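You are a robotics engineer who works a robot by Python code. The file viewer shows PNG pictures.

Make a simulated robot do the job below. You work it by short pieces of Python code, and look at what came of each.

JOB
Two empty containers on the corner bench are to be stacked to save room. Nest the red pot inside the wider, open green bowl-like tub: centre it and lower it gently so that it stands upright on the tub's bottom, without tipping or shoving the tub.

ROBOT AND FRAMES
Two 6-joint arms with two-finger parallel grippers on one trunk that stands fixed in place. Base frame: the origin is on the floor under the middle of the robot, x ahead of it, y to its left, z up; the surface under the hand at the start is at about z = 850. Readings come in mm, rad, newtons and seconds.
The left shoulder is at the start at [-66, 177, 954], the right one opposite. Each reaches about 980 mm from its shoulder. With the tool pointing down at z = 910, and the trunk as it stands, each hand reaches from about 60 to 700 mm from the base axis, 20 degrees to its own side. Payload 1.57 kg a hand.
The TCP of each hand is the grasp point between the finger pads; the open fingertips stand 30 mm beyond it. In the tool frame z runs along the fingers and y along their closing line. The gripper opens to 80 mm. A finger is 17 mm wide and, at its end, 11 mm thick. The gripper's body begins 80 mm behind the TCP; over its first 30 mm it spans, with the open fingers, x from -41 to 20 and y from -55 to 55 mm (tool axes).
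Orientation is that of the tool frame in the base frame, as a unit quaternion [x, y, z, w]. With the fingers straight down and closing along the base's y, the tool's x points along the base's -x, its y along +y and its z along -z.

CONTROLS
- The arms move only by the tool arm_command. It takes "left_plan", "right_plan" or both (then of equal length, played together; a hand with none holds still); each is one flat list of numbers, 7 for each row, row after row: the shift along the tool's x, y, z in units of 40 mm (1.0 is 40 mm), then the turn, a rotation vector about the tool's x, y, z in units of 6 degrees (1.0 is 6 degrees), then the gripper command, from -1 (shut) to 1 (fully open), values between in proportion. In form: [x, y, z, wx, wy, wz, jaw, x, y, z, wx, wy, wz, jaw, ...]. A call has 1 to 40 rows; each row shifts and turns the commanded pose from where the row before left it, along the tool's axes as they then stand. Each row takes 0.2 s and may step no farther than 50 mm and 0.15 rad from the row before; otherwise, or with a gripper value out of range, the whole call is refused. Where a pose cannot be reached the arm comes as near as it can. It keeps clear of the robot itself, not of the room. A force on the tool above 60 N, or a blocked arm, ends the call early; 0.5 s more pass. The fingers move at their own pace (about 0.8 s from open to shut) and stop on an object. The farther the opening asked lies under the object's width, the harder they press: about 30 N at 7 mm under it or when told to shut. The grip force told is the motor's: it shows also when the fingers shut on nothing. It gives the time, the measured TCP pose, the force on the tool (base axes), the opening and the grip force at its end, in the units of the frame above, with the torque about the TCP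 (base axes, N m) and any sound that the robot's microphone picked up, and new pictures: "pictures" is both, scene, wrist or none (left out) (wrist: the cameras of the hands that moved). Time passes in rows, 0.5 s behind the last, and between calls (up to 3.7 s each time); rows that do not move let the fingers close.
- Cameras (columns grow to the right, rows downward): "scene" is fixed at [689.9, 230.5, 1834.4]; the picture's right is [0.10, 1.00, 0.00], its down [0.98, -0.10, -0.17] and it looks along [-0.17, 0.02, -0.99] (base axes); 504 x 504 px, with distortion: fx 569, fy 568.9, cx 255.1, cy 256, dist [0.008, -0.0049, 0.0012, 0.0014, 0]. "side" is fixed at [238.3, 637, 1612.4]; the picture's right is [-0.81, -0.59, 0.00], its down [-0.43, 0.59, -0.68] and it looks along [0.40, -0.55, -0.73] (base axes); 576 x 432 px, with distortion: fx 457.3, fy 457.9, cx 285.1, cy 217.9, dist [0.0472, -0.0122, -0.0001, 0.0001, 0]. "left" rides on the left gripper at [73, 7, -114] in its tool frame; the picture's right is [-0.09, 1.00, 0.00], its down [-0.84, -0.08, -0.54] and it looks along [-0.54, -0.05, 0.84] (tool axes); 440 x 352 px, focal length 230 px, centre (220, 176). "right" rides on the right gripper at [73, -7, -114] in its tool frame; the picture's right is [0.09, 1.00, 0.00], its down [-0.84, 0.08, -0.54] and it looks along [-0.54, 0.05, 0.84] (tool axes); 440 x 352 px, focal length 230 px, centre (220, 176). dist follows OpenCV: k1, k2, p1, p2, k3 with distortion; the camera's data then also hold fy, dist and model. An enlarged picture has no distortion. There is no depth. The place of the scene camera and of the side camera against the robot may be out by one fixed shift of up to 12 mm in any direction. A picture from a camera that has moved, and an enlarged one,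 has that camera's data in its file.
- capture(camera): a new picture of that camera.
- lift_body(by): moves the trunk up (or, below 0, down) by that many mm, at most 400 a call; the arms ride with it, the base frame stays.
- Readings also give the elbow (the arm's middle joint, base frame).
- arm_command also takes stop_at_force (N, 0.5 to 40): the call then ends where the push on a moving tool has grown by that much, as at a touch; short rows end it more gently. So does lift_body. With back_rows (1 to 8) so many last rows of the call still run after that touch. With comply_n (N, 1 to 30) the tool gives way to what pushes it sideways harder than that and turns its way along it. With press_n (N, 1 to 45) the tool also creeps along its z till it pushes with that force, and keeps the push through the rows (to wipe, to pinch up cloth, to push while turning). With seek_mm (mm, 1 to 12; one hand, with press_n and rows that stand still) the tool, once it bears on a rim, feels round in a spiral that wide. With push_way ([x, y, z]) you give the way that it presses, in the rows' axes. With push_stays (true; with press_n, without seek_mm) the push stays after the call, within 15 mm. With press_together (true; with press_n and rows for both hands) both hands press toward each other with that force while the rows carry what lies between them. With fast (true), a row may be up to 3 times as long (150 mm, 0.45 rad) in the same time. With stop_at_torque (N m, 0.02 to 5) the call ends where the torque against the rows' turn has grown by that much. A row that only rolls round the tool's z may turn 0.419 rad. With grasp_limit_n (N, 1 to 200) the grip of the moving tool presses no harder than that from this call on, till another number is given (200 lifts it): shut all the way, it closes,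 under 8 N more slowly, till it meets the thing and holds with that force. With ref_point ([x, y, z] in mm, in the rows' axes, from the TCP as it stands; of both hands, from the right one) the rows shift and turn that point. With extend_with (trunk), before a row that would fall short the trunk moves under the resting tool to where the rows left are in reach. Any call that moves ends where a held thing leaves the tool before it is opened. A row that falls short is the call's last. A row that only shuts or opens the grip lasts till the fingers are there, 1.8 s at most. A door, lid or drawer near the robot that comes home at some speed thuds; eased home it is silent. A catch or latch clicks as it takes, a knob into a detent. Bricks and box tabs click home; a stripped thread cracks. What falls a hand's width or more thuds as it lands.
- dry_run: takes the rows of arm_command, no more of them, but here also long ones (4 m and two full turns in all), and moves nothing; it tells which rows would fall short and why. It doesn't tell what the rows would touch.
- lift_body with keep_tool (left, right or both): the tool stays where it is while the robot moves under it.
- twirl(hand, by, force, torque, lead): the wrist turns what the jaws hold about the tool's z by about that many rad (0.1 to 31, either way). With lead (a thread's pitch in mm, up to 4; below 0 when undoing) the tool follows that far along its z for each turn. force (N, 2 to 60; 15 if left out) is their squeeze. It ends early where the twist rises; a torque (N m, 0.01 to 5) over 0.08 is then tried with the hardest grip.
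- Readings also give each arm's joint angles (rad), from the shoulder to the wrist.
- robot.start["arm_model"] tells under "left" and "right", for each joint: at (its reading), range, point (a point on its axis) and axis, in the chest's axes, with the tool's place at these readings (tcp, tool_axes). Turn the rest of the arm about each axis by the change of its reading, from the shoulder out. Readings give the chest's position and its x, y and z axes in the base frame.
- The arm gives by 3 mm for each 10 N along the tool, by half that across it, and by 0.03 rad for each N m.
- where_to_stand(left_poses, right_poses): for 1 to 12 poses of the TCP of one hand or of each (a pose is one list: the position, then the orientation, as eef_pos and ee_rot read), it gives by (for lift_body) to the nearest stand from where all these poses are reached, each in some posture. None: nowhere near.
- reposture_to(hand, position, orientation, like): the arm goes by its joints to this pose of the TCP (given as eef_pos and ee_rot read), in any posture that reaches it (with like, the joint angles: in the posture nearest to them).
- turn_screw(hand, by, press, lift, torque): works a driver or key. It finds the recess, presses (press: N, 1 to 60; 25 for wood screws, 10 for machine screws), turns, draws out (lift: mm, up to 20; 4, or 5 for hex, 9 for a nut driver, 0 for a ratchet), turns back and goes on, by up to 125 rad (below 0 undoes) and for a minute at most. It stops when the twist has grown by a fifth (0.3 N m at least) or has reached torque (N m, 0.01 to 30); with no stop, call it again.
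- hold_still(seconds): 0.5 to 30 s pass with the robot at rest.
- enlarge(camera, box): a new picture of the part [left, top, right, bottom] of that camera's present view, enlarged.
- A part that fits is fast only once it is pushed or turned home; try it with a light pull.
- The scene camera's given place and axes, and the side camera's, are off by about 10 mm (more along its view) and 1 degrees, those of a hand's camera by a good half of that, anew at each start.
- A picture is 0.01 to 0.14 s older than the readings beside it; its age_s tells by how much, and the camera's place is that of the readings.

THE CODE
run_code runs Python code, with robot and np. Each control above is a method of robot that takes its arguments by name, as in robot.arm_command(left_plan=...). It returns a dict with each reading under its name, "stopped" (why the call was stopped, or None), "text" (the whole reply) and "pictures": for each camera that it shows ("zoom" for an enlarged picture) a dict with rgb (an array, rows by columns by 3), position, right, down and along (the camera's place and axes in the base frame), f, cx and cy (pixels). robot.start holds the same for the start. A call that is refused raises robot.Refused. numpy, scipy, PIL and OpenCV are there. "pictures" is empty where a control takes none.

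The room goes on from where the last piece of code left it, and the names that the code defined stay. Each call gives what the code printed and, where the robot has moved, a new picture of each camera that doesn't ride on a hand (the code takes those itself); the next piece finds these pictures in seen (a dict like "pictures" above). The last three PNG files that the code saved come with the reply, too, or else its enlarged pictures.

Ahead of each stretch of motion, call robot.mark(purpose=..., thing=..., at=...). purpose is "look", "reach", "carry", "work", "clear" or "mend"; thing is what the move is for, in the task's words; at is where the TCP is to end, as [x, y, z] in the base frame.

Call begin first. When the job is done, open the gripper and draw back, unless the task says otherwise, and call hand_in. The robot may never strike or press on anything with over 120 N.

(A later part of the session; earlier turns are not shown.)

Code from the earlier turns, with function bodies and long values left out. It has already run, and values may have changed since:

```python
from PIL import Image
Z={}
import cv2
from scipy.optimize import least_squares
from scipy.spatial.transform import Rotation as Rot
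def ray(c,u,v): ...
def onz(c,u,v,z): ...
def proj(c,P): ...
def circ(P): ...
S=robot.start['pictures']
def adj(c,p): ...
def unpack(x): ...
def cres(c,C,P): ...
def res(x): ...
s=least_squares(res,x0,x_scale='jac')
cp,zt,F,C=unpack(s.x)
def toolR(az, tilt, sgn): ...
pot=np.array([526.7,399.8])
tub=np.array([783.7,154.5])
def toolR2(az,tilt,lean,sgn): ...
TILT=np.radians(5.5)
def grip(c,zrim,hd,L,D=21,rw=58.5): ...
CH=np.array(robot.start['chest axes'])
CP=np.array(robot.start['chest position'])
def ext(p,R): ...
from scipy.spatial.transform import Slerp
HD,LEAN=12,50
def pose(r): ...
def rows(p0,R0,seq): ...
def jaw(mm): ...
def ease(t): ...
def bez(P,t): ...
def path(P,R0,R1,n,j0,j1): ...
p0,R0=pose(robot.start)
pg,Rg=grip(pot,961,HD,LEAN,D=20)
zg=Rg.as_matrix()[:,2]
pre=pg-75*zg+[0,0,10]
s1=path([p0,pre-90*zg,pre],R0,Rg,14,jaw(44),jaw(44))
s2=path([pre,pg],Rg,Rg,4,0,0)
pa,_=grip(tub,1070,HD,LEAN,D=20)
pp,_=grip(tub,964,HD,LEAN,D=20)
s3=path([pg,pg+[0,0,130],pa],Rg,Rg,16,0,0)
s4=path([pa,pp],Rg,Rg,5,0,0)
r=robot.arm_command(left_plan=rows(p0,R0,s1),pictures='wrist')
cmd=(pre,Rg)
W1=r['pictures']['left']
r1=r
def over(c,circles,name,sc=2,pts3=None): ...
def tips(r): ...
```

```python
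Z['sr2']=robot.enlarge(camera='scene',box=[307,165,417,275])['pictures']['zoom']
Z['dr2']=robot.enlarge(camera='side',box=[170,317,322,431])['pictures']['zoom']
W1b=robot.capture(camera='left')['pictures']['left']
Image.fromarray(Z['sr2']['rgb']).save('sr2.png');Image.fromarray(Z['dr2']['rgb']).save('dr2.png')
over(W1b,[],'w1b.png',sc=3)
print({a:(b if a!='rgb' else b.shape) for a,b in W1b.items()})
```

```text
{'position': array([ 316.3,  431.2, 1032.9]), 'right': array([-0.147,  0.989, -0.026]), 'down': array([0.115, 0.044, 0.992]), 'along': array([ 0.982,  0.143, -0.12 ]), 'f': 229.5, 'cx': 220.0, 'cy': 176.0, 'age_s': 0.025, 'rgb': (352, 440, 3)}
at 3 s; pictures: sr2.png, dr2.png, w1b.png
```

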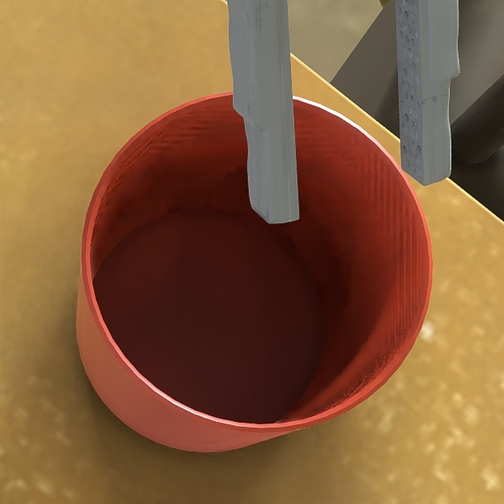

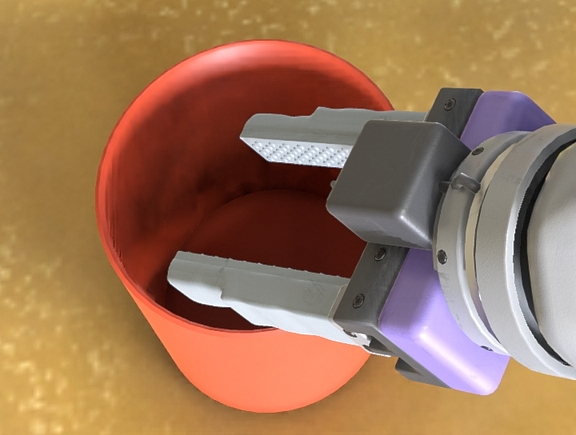

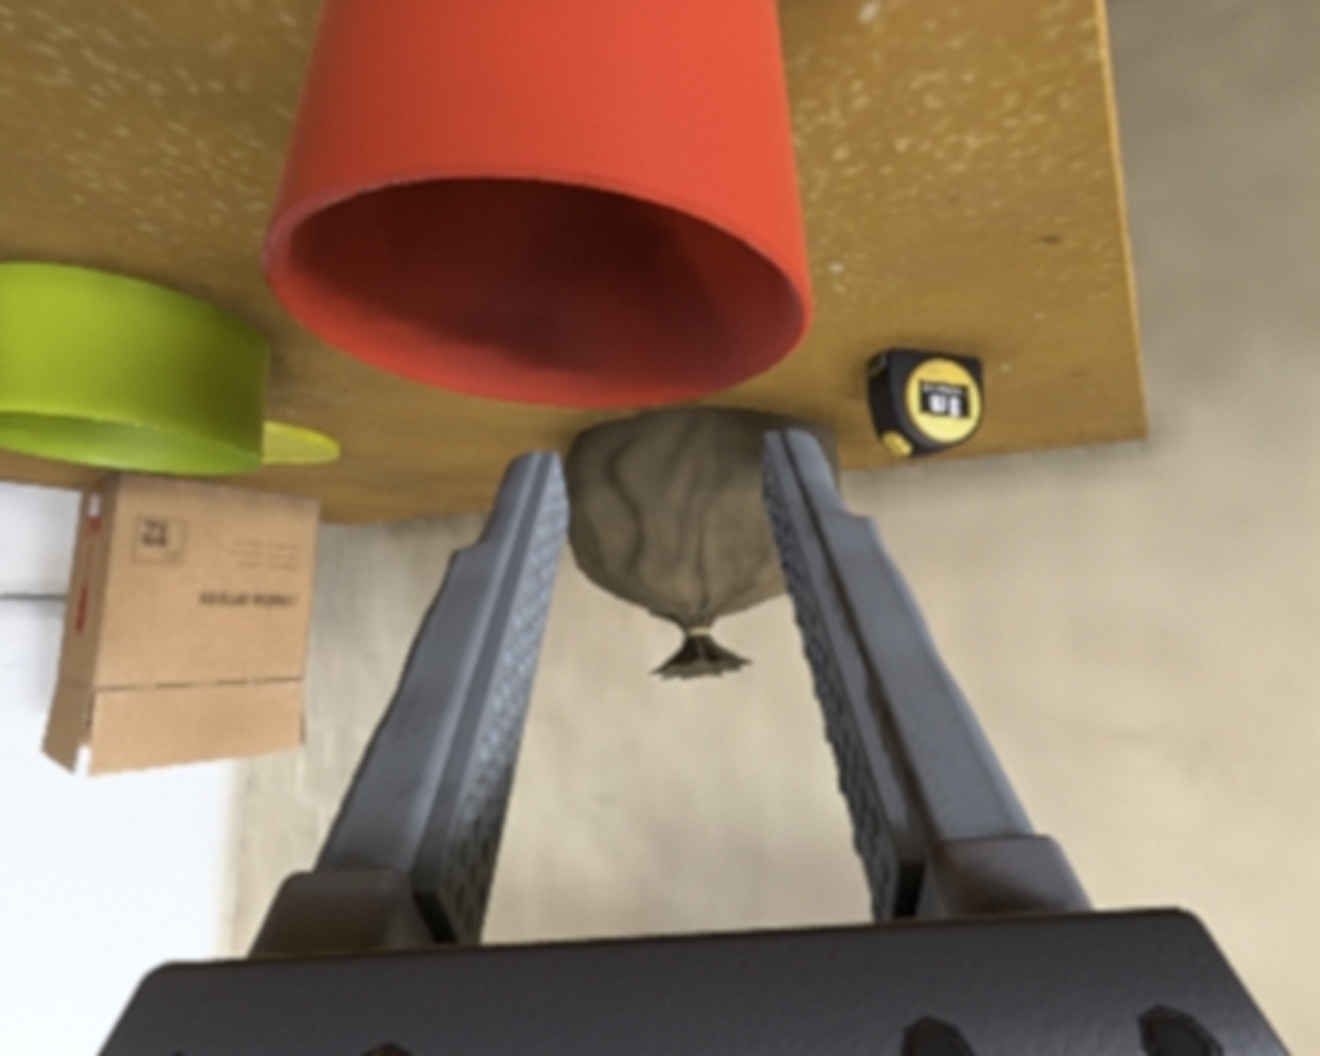

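```python
RL0=pose(robot.start)[1]
def adj2(c,p,Rt=None):
    if Rt is not None:
        M=Rt*RL0.inv(); p=np.r_[M.apply(p[:3]),M.apply(p[3:])]
    return adj(c,p)
p1,R1=pose(r1)
d3=lambda L:[(u/3,v/3) for u,v in L]
cobs2=[('r2','scene',Z['sr2'],None,[(83,250),(100,183),(150,122),(220,93),(330,106),(390,153),(432,258),(405,350),(340,412),(255,431),(170,406),(105,335)]),
('r2','side',Z['dr2'],None,[(96,200),(115,127),(170,70),(260,40),(340,59),(385,98),(120,278),(165,316),(230,333)]),
('b2','side',Z['dr2'],None,[(185,377),(220,403),(270,412),(320,400),(360,370)]),
('r2','left',W1b,R1,d3([(265,255),(300,315),(400,375),(500,400),(600,408),(700,397),(780,362),(811,315),(770,252),(680,200),(580,175),(470,166),(370,178),(300,208)])),
('gr','left',W1b,R1,d3([(20,412),(130,421),(220,440),(262,462),(200,474),(100,468),(10,450)])),
('gb','left',W1b,R1,d3([(20,262),(100,270),(180,293),(250,322)]))]
tobs=[('scene',Z['sr2'],None,p1+R1.apply([-7.5,0,30]),(361.5,202.5)),('side',Z['dr2'],None,p1+R1.apply([-7.5,0,30]),(209,195.5)),
('left',W1b,R1,p1+R1.apply([7.5,0,30]),(660.5/3,443/3)),
('scene',Z['sf'],None,p0+R0.apply([-7.5,0,30]),(236,340.5)),
('right',Z['right'],None,np.array(robot.start['right_eef_pos'])+Rot.from_quat(robot.start['right_ee_rot']).apply([7.5,0,30]),((331+570)/4,(250+272)/4))]
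def res2(x):
    r=list(res(x[:47])); cp,zt,F,C=unpack(x[:47])
    C['r2']=(x[47],x[48])+C['rr'][2:]; C['b2']=(x[47],x[48])+C['rb'][2:]
    for n,cam,z,Rt,P in cobs2: r+=list(np.array(cres(adj2(z,cp[cam],Rt),C[n],P))/(0.8 if z['f']<300 else 2))
    for cam,z,Rt,P,uv in tobs: r+=list((proj(adj2(z,cp[cam],Rt),P)[0]-uv)/(1.0 if z['f']<300 else 2.5))
    return np.array(r)
s2_=least_squares(res2,np.r_[s.x,487,423],x_scale='jac')
cp,zt,F,C=unpack(s2_.x[:47]); pot2=s2_.x[47:]
print(cp,zt,pot2,sep='\n')
for k in C: print(k,np.round(C[k],1))
print(np.sqrt(np.diag(np.linalg.inv(s2_.jac.T@s2_.jac)))[[24]+list(range(35,49))], np.abs(s2_.fun).max(), s2_.cost, s2_.fun[-10:])
over(adj2(W1b,cp['left'],R1),[tuple(pot2)+C['rr'][2:],C['gr'],C['gb']],'w1.png',pts3=tips(r1))
```

```text
{'scene': array([ 0.242, -0.137, 16.793,  0.006,  0.014,  0.021]), 'side': array([  1.016,  -2.713, -10.017,  -0.004,  -0.008,   0.003]), 'left': array([-0.433, -3.391, -4.543,  0.007,  0.006,  0.004]), 'right': array([ 4.874, -1.597,  4.275, -0.   , -0.012,  0.004])}
850.6064236057332
[484.742 425.391]
rr [529.4 400.3 960.4  61.6]
rb [529.4 400.3 852.6  50.9]
gr [789.4 155.6 933.8  78.7]
gb [789.4 155.6 852.6  75.7]
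gi [789.4 155.6 854.6  74.4]
ri [529.4 400.3 854.6  46.4]
[1.009 0.617 0.516 0.621 0.183 0.359 1.086 1.028 0.973 0.262 0.485 0.428 0.416 0.567 0.453] 2.0991037888999244 46.01705588746728 [ 0.59   0.548 -0.397 -0.913 -0.187 -0.229 -0.401  0.467 -0.003  0.059]
at 3 s; pictures: w1.png
```

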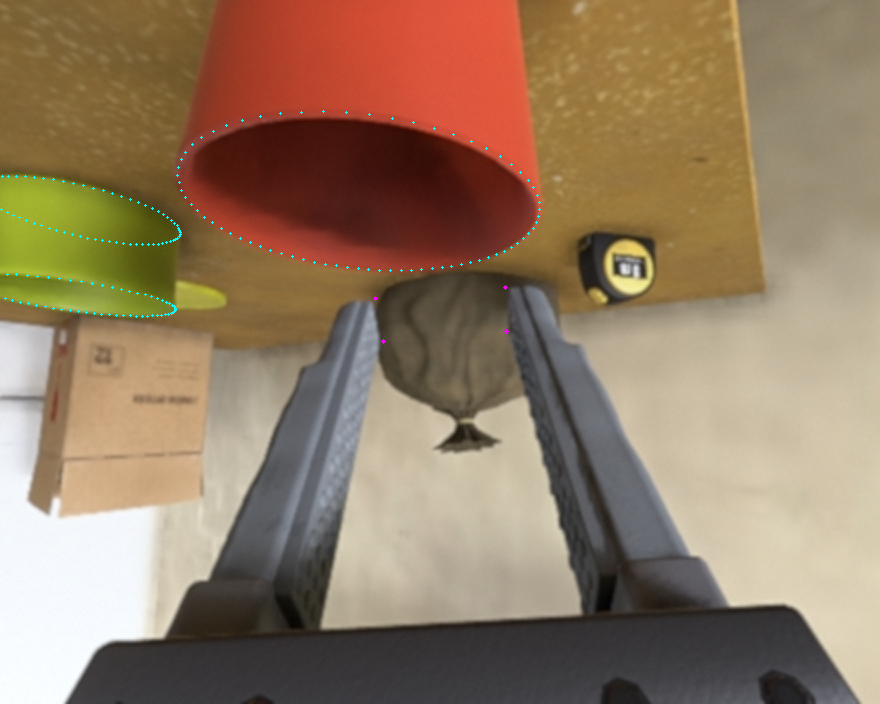

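```python
cw=adj2(W1b,cp['left'],R1)
for u,v in d3([(809,290),(800,215),(789,110),(777,0),(272,225),(298,150),(312,70),(327,0)]):
    d=ray(cw,u,v); t=(pot2-cw['position'][:2])@d[:2]/(d[:2]@d[:2]); q=cw['position']+t*d
    print(round(q[2],1),round(np.linalg.norm(q[:2]-pot2),1))
tub=np.array(C['gr'][:2]); ZR=C['rr'][2]
pg,Rg=grip(pot2,ZR,HD,LEAN,D=20,rw=57.8)
robot.mark(purpose='reach',thing='red pot',at=[float(v) for v in pg])
seq=path([cmd[0],pg+[-12,-2,45],pg],Rg,Rg,7,jaw(44),jaw(32))
r=robot.arm_command(left_plan=rows(*cmd,seq),pictures='wrist'); cmd=(pg,Rg)
print(r['text']); r2=r; W2=r['pictures']['left']
print(pg,pose(r)[0]-pg,(Rg.inv()*pose(r)[1]).as_rotvec())
over(adj2(W2,cp['left'],pose(r)[1]),[tuple(pot2)+C['rr'][2:],C['gr'],C['gb']],'w2.png',pts3=tips(r))
z=robot.enlarge(camera='scene',box=[307,165,417,275])['pictures']['zoom']
over(adj(z,cp['scene']),[tuple(pot2)+C['rr'][2:]],'s2.png',sc=2,pts3=tips(r))
```

```text
955.2 61.7
936.2 59.7
908.3 57.1
877.1 54.1
953.8 61.2
935.3 58.0
916.0 56.9
898.0 55.3
t: 5.3
left_eef_pos: [465.1, 480.9, 959.4]
left_ee_rot: [-0.113, 0.897, -0.002, 0.427]
left_contact_force: [0.8, -0.3, -0.1]
left_moment: [0.02, -0.04, -0.01]
left_opening: 31.1
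left_grasp_force: 0.0
left_joint angles: [0.707, 0.15, 0.0, 2.012, 0.771, 0.773, -0.784]
left_elbow: [29.9, 209.5, 1282.2]
right_eef_pos: [443.8, 35.2, 1178.9]
right_ee_rot: [-0.001, 1.0, 0.0, 0.0]
right_contact_force: [0.2, 0.7, 0.0]
right_moment: [0.02, -0.01, -0.01]
right_opening: 80.4
right_grasp_force: 0.0
right_joint angles: [-0.457, 0.426, 0.0, 0.841, -0.075, 1.421, 0.463]
right_elbow: [112.5, -114.4, 1243.4]
left joints allow a turn about the tool's z of: [2.094, -3.665]
trunk travel left (down, up): [-239.0, 89.0]
chest position: [-95.3, -0.6, 959.6]
chest axes: [[0.9861, 0.0, -0.1661], [0.0, 1.0, 0.0], [0.1661, 0.0, 0.9861]]
[465.712 480.367 959.722] [-0.612  0.533 -0.322] [ 0.007 -0.005  0.   ]
at 5 s; pictures: scene, side, w2.png, s2.png
```

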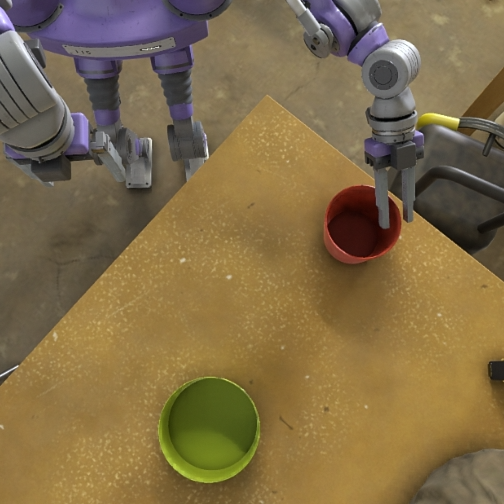

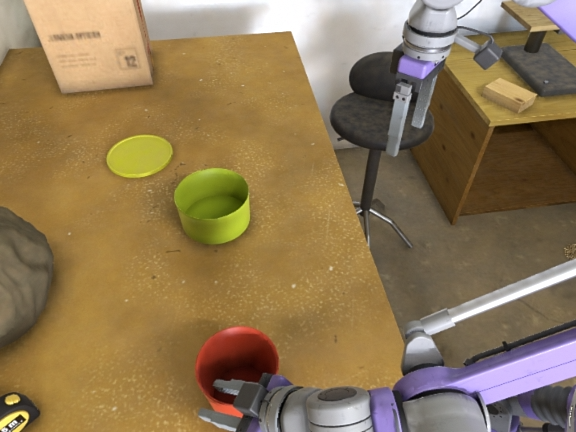

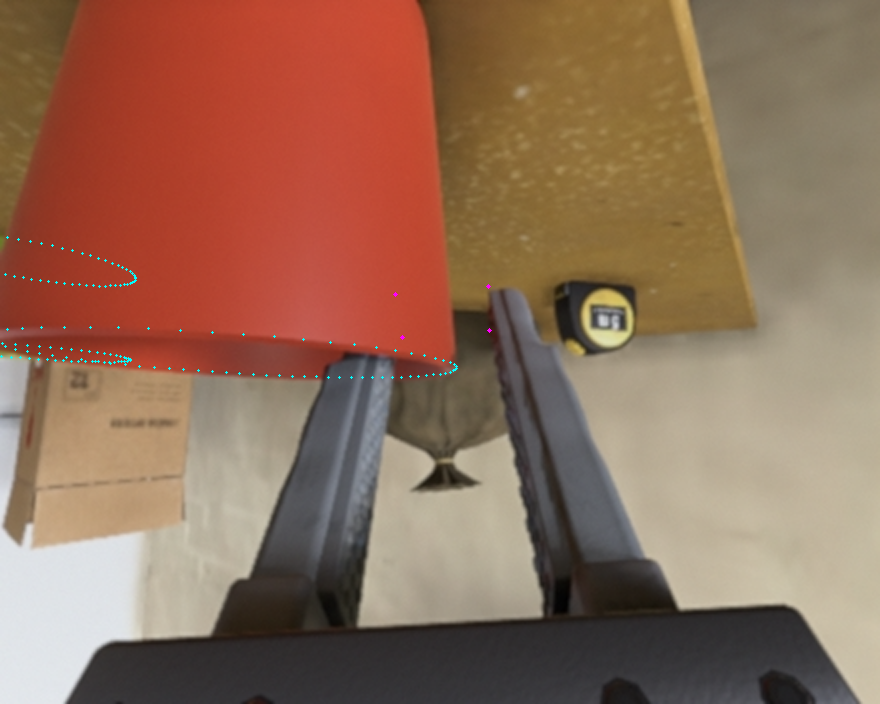

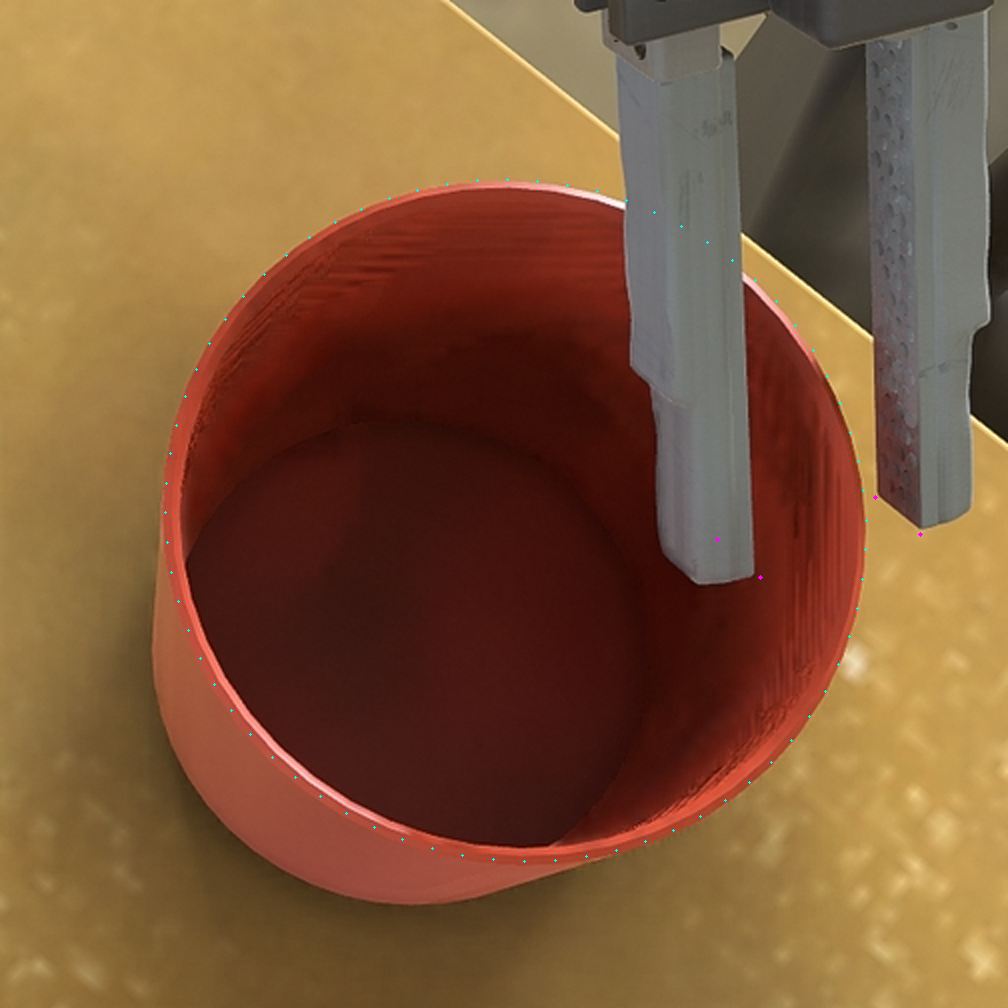

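```python
r=robot.arm_command(left_plan=[0,0,0,0,0,0,-1],pictures='wrist')
print(r['text']); r3=r; W3=r['pictures']['left']
over(adj2(W3,cp['left'],pose(r)[1]),[tuple(pot2)+C['rr'][2:],tuple(pot2)+(900,56)],'w3.png',pts3=tips(r))
z=robot.enlarge(camera='scene',box=[307,165,417,275])['pictures']['zoom']
over(adj(z,cp['scene']),[tuple(pot2)+C['rr'][2:]],'s3.png',sc=2,pts3=tips(r))
```

```text
t: 6.1
left_eef_pos: [464.9, 480.9, 958.9]
left_ee_rot: [-0.115, 0.897, -0.001, 0.426]
left_contact_force: [0.1, 0.7, 0.4]
left_mean force: [0.02, -0.25, -0.18]
left_moment: [-0.01, 0.03, -0.01]
left_opening: 6.5
left_grasp_force: 30.6
left_joint angles: [0.707, 0.15, 0.0, 2.014, 0.771, 0.775, -0.782]
left_elbow: [29.9, 209.5, 1282.2]
right_eef_pos: [443.8, 35.1, 1179.0]
right_ee_rot: [-0.001, 1.0, 0.0, 0.0]
right_contact_force: [-0.4, -0.3, -0.1]
right_mean force: [0.05, -0.2, -0.09]
right_moment: [-0.01, 0.01, -0.03]
right_opening: 80.4
right_grasp_force: 0.0
right_joint angles: [-0.457, 0.426, 0.0, 0.841, -0.075, 1.421, 0.463]
right_elbow: [112.5, -114.4, 1243.4]
left joints allow a turn about the tool's z of: [2.094, -3.665]
trunk travel left (down, up): [-239.0, 89.0]
chest position: [-95.3, -0.6, 959.6]
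chest axes: [[0.9861, 0.0, -0.1661], [0.0, 1.0, 0.0], [0.1661, 0.0, 0.9861]]
at 6 s; pictures: scene, side, w3.png, s3.png
```

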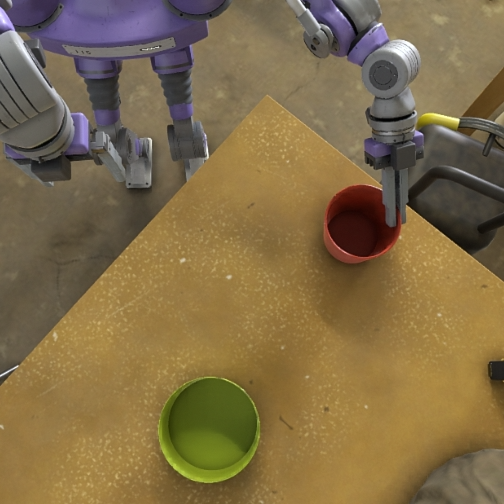

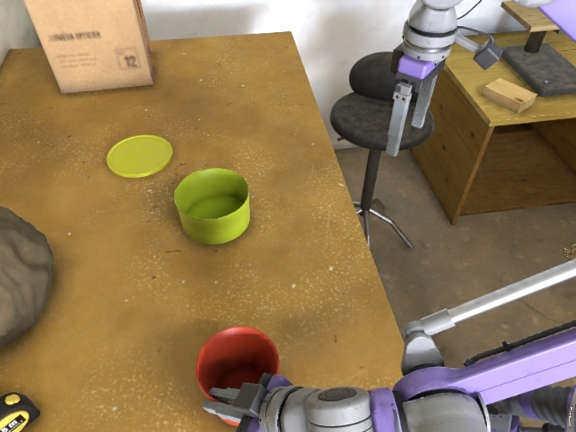

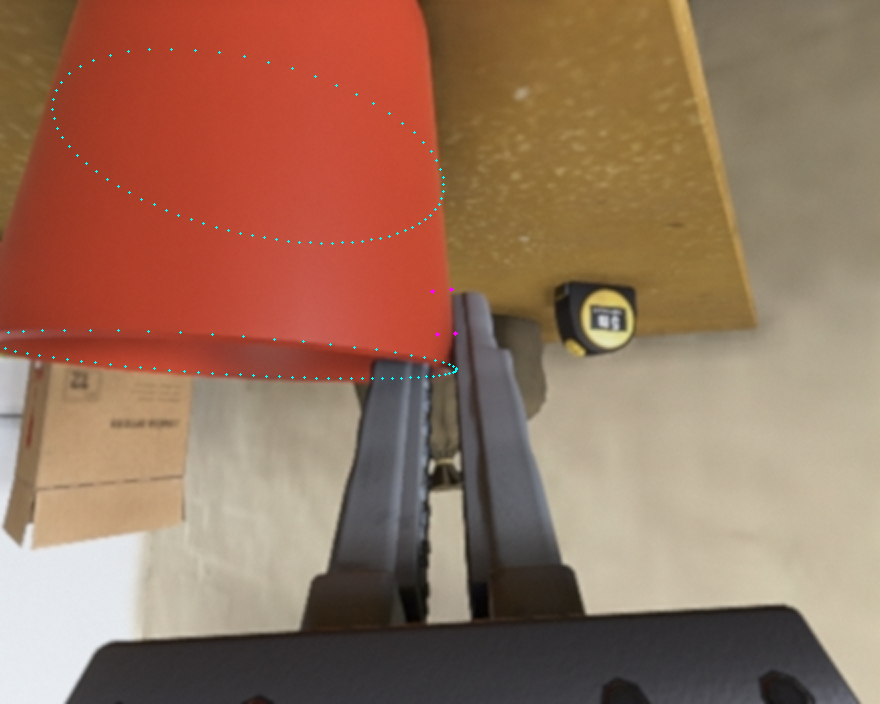

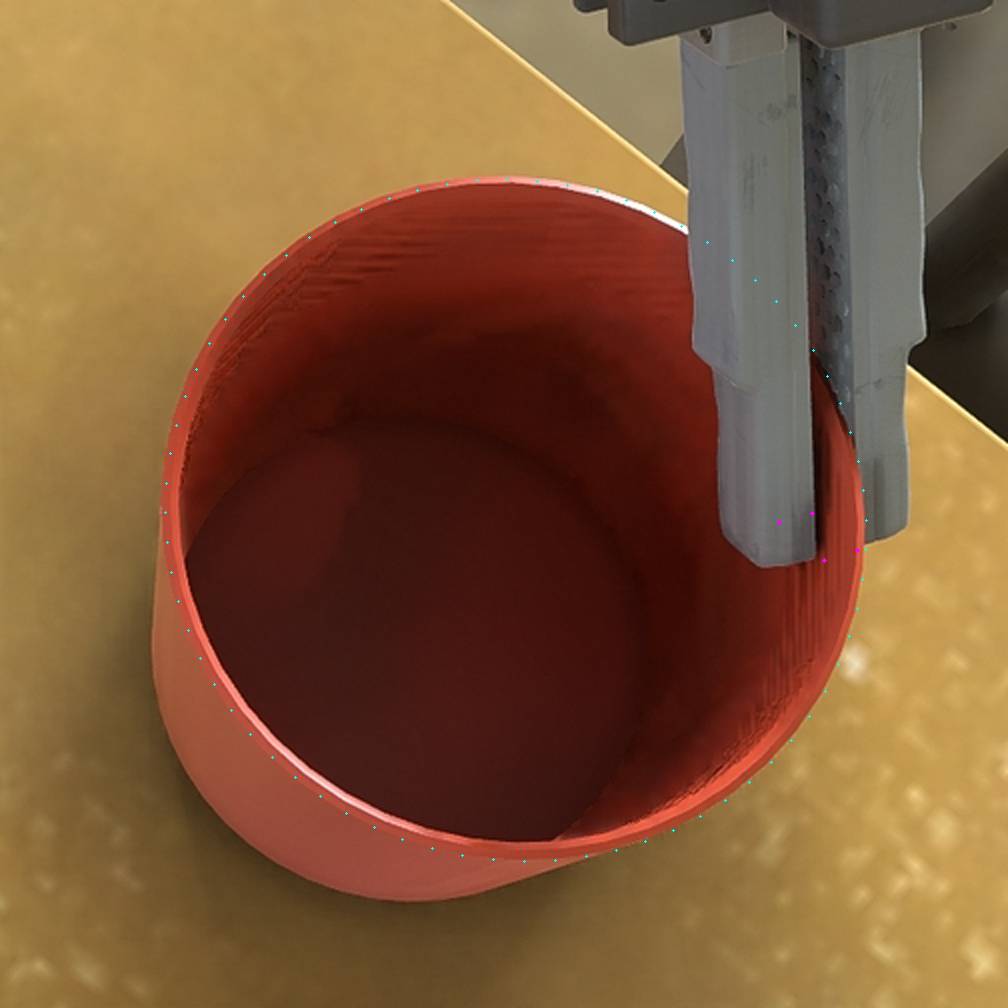

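```python
off=pg[:2]-(pot2+[-0.7,-0.3])
pa=np.r_[tub+off,pg[2]+108]; pp=np.r_[tub+off,pg[2]+3]
robot.mark(purpose='carry',thing='red pot',at=[float(v) for v in pp])
pm=pg+0.2*(pa-pg); pm[2]=pg[2]+90
seq=path([pg,pg+[0,0,65],pm],Rg,Rg,9,-1,-1)
r=robot.arm_command(left_plan=rows(*cmd,seq),pictures='wrist'); cmd=(pm,Rg)
print(r['text']); r4=r; W4=r['pictures']['left']
def held(r,z,rad):
    t=np.linspace(0,2*np.pi,73); c=pot2+[-0.7,-0.3]
    P=np.c_[c[0]+rad*np.cos(t),c[1]+rad*np.sin(t),z+0*t]
    p3,R3=pose(r3); p,R=pose(r)
    return p+(R*R3.inv()).apply(P-p3)
HP=lambda r:np.vstack([held(r,ZR,61.6),held(r,900,56),held(r,854.6,46.4)])
over(adj2(W4,cp['left'],pose(r)[1]),[],'w4.png',pts3=HP(r))
u,v=proj(adj(S['scene'],cp['scene']),held(r,ZR,0)[0])[0]
z=robot.enlarge(camera='scene',box=[int(u-65),int(v-65),int(u+65),int(v+65)])['pictures']['zoom']
over(adj(z,cp['scene']),[],'s4.png',sc=2,pts3=HP(r))
u,v=proj(adj(S['side'],cp['side']),held(r,920,0)[0])[0]
z=robot.enlarge(camera='side',box=[int(u-92),int(v-69),int(u+92),int(v+69)])['pictures']['zoom']
over(adj(z,cp['side']),[],'d4.png',sc=2,pts3=np.vstack([held(r,ZR,61.6),held(r,852.6,50.9)]))
```

```text
t: 8.3
left_eef_pos: [524.9, 427.7, 1048.3]
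left_ee_rot: [-0.114, 0.898, -0.001, 0.425]
left_contact_force: [0.7, 0.5, -0.7]
left_moment: [0.05, 0.0, 0.02]
left_opening: 6.5
left_grasp_force: 30.6
left_joint angles: [0.548, 0.084, 0.0, 1.7, 0.634, 0.672, -0.6]
left_elbow: [13.2, 192.5, 1286.3]
right_eef_pos: [443.9, 35.2, 1178.9]
right_ee_rot: [-0.001, 1.0, 0.0, 0.0]
right_contact_force: [-0.5, -0.6, -0.2]
right_moment: [-0.01, 0.0, 0.02]
right_opening: 80.4
right_grasp_force: 0.0
right_joint angles: [-0.457, 0.426, 0.0, 0.841, -0.075, 1.421, 0.463]
right_elbow: [110.3, -114.6, 1242.9]
left joints allow a turn about the tool's z of: [2.443, -3.491]
trunk travel left (down, up): [-239.0, 89.0]
chest position: [-95.3, -0.5, 959.6]
chest axes: [[0.9861, 0.0, -0.1662], [0.0, 1.0, -0.0001], [0.1662, 0.0001, 0.9861]]
at 8 s; pictures: scene, side, w4.png, s4.png, d4.png
```

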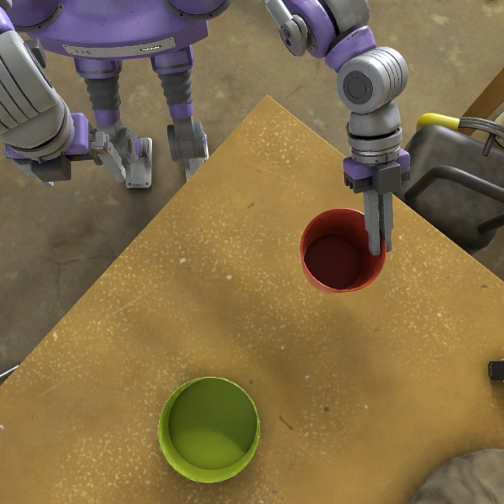

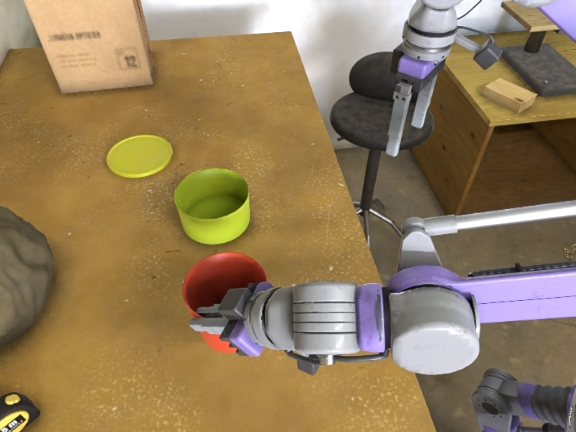

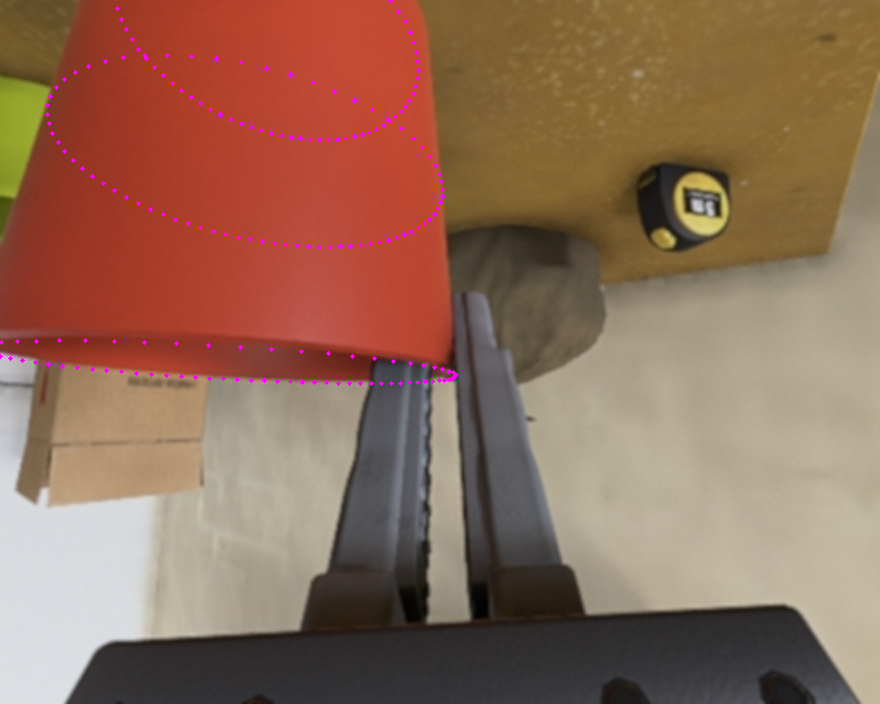

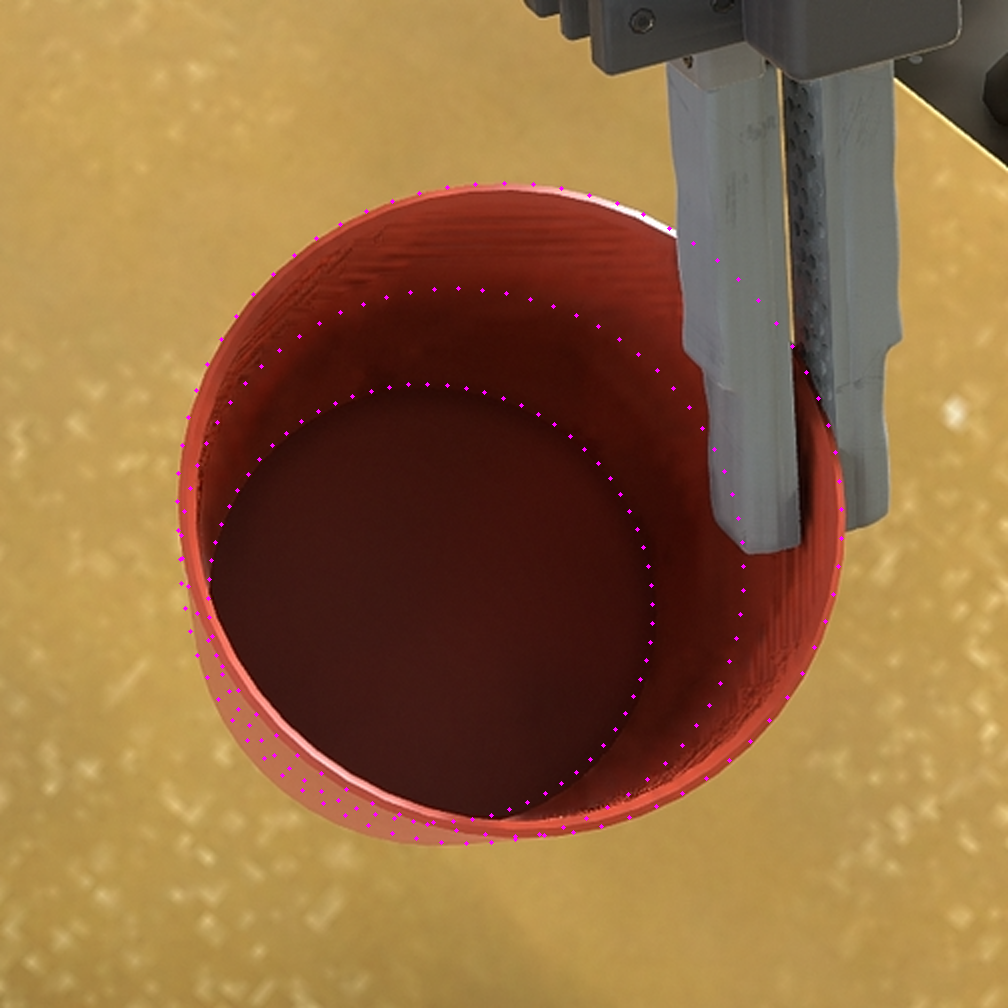

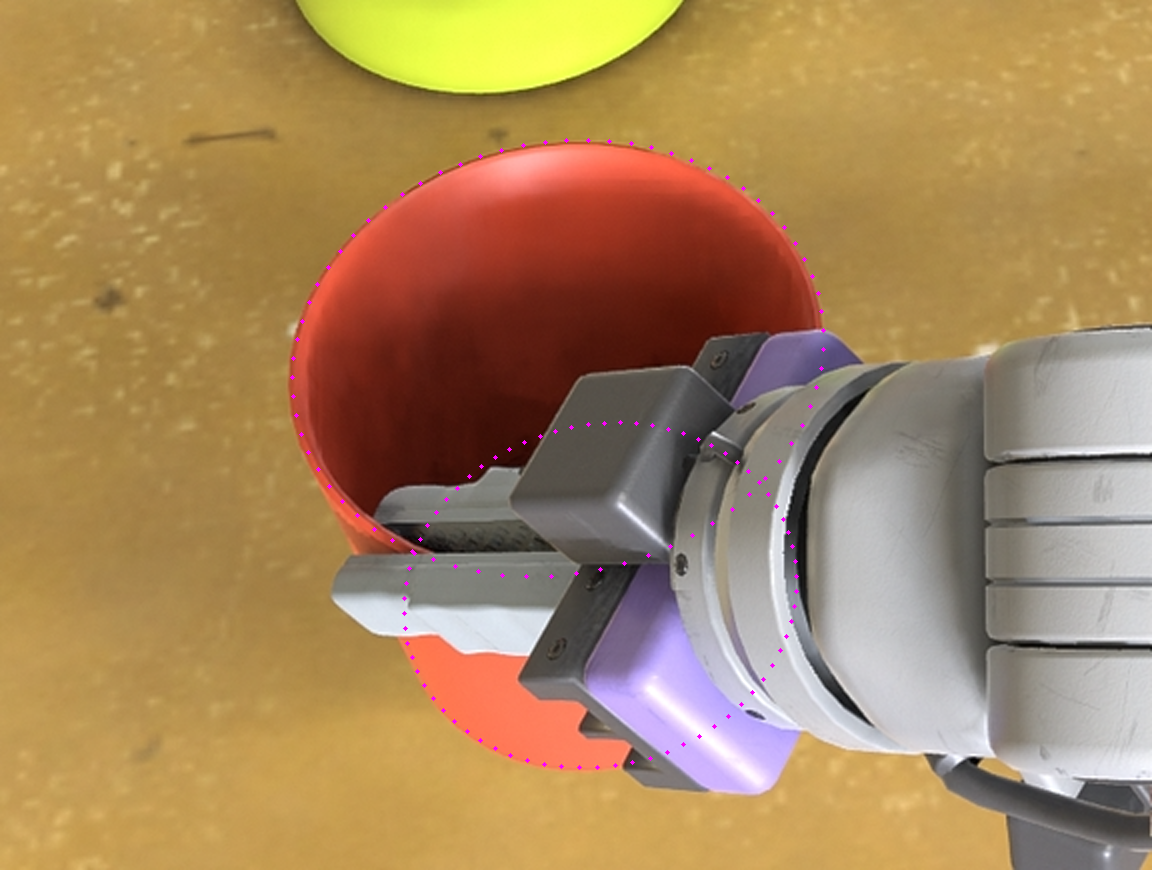

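```python
c1=pm+0.25*(pa-pm); c1[2]=pa[2]+12
seq=path([pm,c1,pa],Rg,Rg,15,-1,-1)
d=robot.dry_run(left_plan=rows(*cmd,seq+path([pa,pp],Rg,Rg,5,-1,-1)))['text']; print(d)
def views(r,tag):
    u,v=proj(adj(S['scene'],cp['scene']),held(r,900,0)[0])[0]
    z=robot.enlarge(camera='scene',box=[int(u-65),int(v-65),int(u+65),int(v+65)])['pictures']['zoom']; Z['s'+tag]=z
    over(adj(z,cp['scene']),[C['gr']],'s'+tag+'.png',sc=2,pts3=np.vstack([held(r,ZR,61.6),held(r,854.6,46.4)]))
    u,v=proj(adj(S['side'],cp['side']),held(r,880,0)[0])[0]
    z=robot.enlarge(camera='side',box=[int(u-104),int(v-78),int(u+104),int(v+78)])['pictures']['zoom']; Z['d'+tag]=z
    over(adj(z,cp['side']),[C['gr']],'d'+tag+'.png',sc=2,pts3=np.vstack([held(r,ZR,61.6),held(r,852.6,50.9)]))
if 'every row' in d:
    r=robot.arm_command(left_plan=rows(*cmd,seq),pictures='wrist'); cmd=(pa,Rg)
    print(r['text']); r5=r; W5=r['pictures']['left']
    print(pa,held(r,ZR,0)[0],held(r,zt,0)[0],tub)
    over(adj2(W5,cp['left'],pose(r)[1]),[C['gr']],'w5.png',pts3=HP(r)); views(r,'5')
```

```text
every row is in reach
t: 11.5
left_eef_pos: [767.8, 212.6, 1069.1]
left_ee_rot: [-0.115, 0.898, -0.002, 0.425]
left_contact_force: [0.6, 0.4, -0.3]
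left_moment: [0.01, -0.01, -0.02]
left_opening: 6.5
left_grasp_force: 30.2
left_joint angles: [0.026, 0.661, 0.0, 1.281, -0.143, 0.531, 0.319]
left_elbow: [188.8, 183.6, 1185.7]
right_eef_pos: [443.9, 35.1, 1178.9]
right_ee_rot: [-0.001, 1.0, 0.0, 0.0]
right_contact_force: [-0.3, -0.3, -0.4]
right_moment: [0.03, 0.02, -0.04]
right_opening: 80.4
right_grasp_force: 0.0
right_joint angles: [-0.457, 0.426, 0.0, 0.841, -0.075, 1.421, 0.463]
right_elbow: [110.3, -114.6, 1242.9]
left joints allow a turn about the tool's z of: [3.316, -2.618]
trunk travel left (down, up): [-239.0, 89.0]
chest position: [-95.2, -0.6, 959.6]
chest axes: [[0.9861, 0.0, -0.1662], [0.0, 1.0, 0.0], [0.1662, 0.0, 0.9861]]
[ 771.063  210.874 1067.722] [ 786.885  156.773 1070.702] [786.62  156.551 960.874] [789.393 155.598]
at 12 s; pictures: scene, side, w5.png, s5.png, d5.png
```

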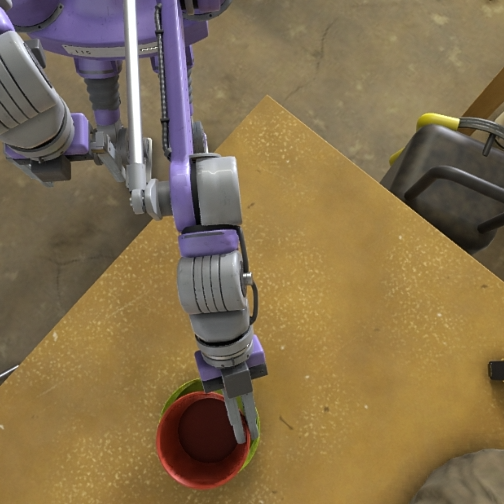

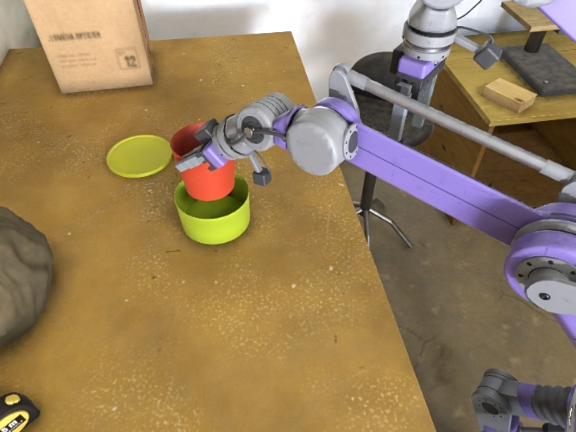

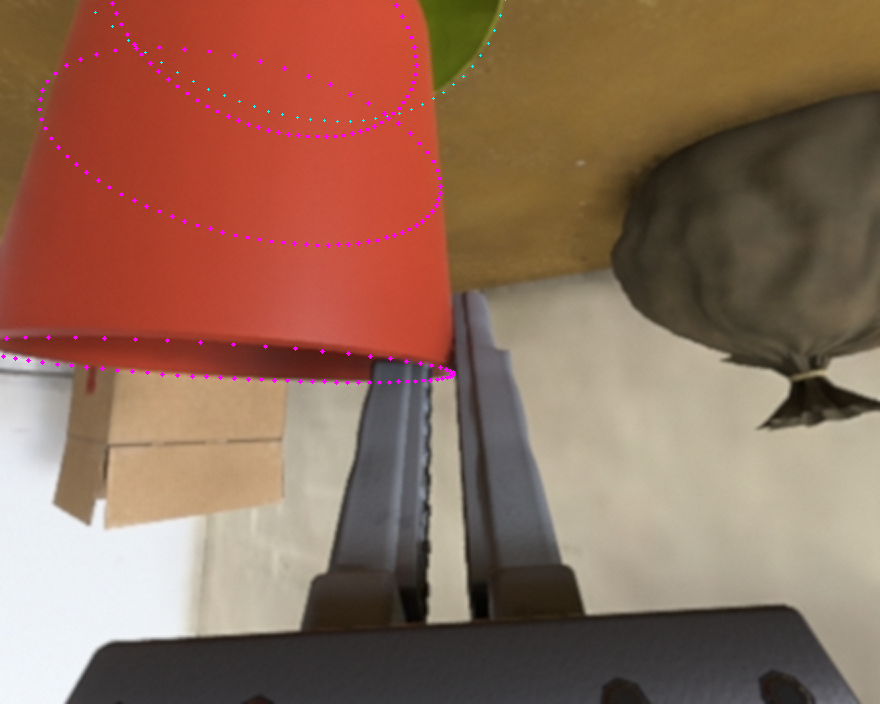

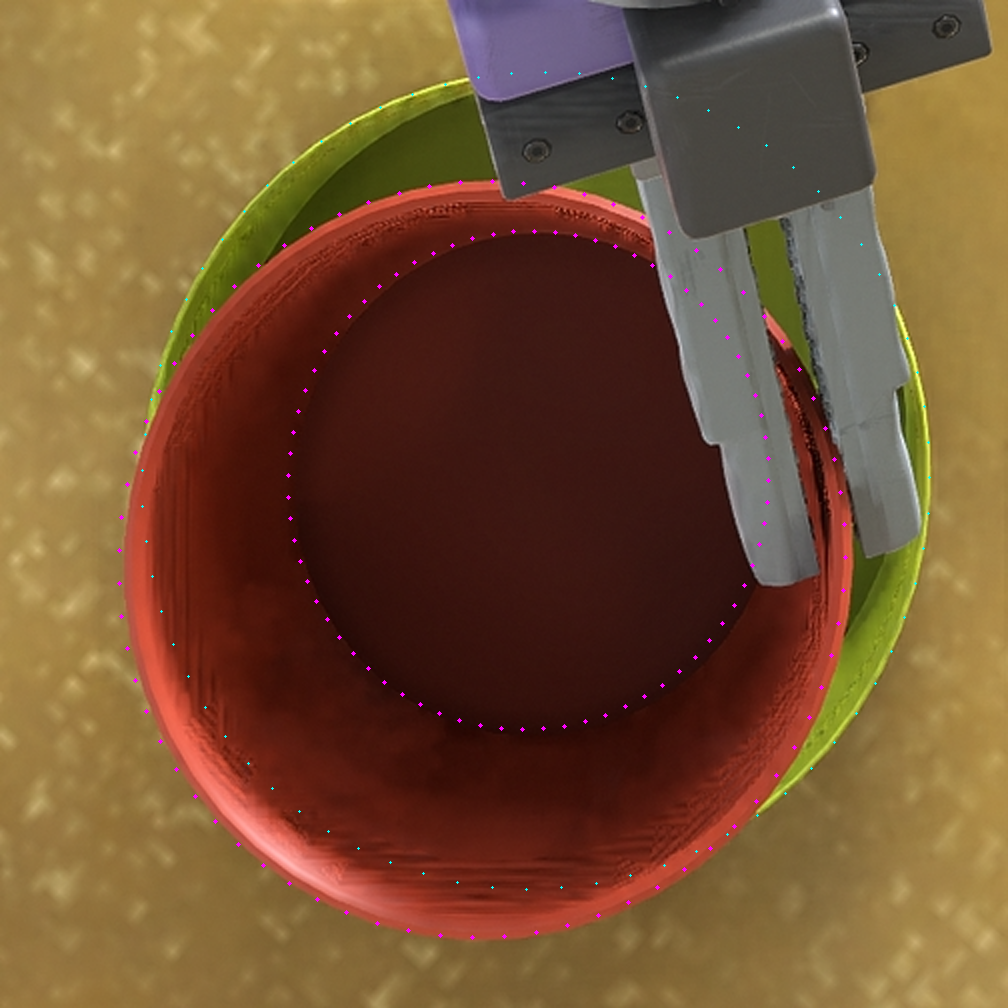

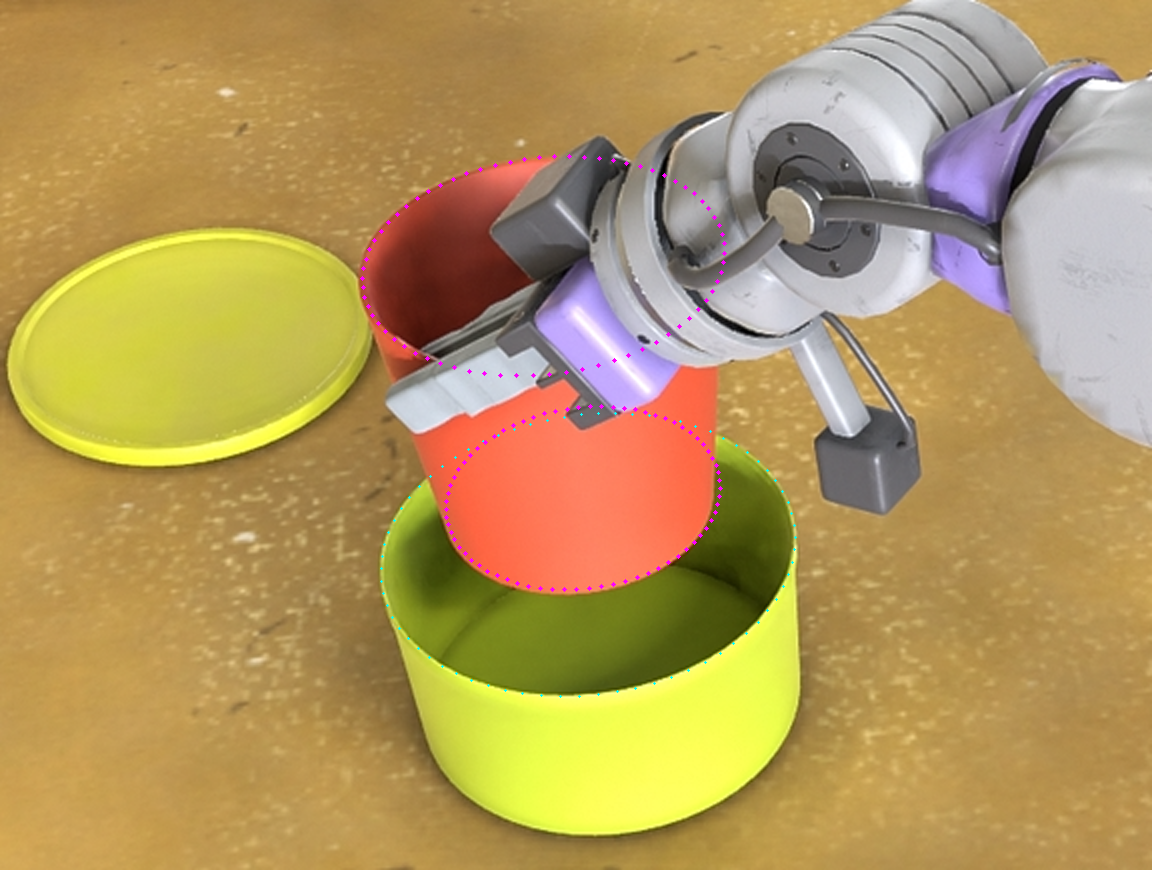

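```python
cz=adj(Z['dg'],cp['side'])
for zz in [851,855,860,865]:
    print(zz,[round(np.linalg.norm(onz(cz,u,v,zz)[:2]-tub),1) for u,v in [(310,171),(230,190),(180,226),(400,188)]])
pl=pp+[1,-1,17]
seq=path([pa,pl],Rg,Rg,9,-1,-1)+[(pl,Rg,-1)]*2
r=robot.arm_command(left_plan=rows(*cmd,seq),pictures='wrist'); cmd=(pl,Rg)
print(r['text']); r6=r; W6=r['pictures']['left']
print(pl,held(r,ZR,0)[0],held(r,zt,0)[0],tub)
over(adj2(W6,cp['left'],pose(r)[1]),[C['gr']],'w6.png',pts3=HP(r)); views(r,'6')
```

```text
851 [np.float64(78.9), np.float64(78.3), np.float64(76.3), np.float64(78.8)]
855 [np.float64(74.7), np.float64(74.3), np.float64(73.2), np.float64(75.7)]
860 [np.float64(69.4), np.float64(69.3), np.float64(69.6), np.float64(72.0)]
865 [np.float64(64.1), np.float64(64.4), np.float64(66.2), np.float64(68.5)]
t: 13.8
left_eef_pos: [770.6, 210.6, 979.6]
left_ee_rot: [-0.114, 0.899, 0.001, 0.423]
left_contact_force: [0.0, 0.1, -0.1]
left_mean force: [-0.11, 0.24, -1.02]
left_moment: [0.04, 0.04, -0.01]
left_opening: 6.5
left_grasp_force: 30.0
left_joint angles: [0.021, 0.675, 0.0, 1.546, -0.152, 0.539, 0.326]
left_elbow: [191.3, 179.3, 1182.6]
right_eef_pos: [443.8, 35.2, 1178.9]
right_ee_rot: [-0.001, 1.0, 0.0, 0.0]
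right_contact_force: [0.4, 0.4, -0.5]
right_mean force: [-0.12, -0.05, 0.26]
right_moment: [-0.01, 0.04, 0.01]
right_opening: 80.4
right_grasp_force: 0.1
right_joint angles: [-0.457, 0.426, 0.0, 0.841, -0.075, 1.421, 0.463]
right_elbow: [110.6, -112.9, 1244.5]
left joints allow a turn about the tool's z of: [3.316, -2.618]
trunk travel left (down, up): [-239.0, 89.0]
chest position: [-95.3, -0.6, 959.6]
chest axes: [[0.9861, 0.0, -0.1661], [0.0, 1.0, 0.0], [0.1661, 0.0, 0.9861]]
[772.063 209.874 979.722] [789.721 154.775 980.781] [788.893 155.188 870.956] [789.393 155.598]
at 14 s; pictures: scene, side, w6.png, s6.png, d6.png
```

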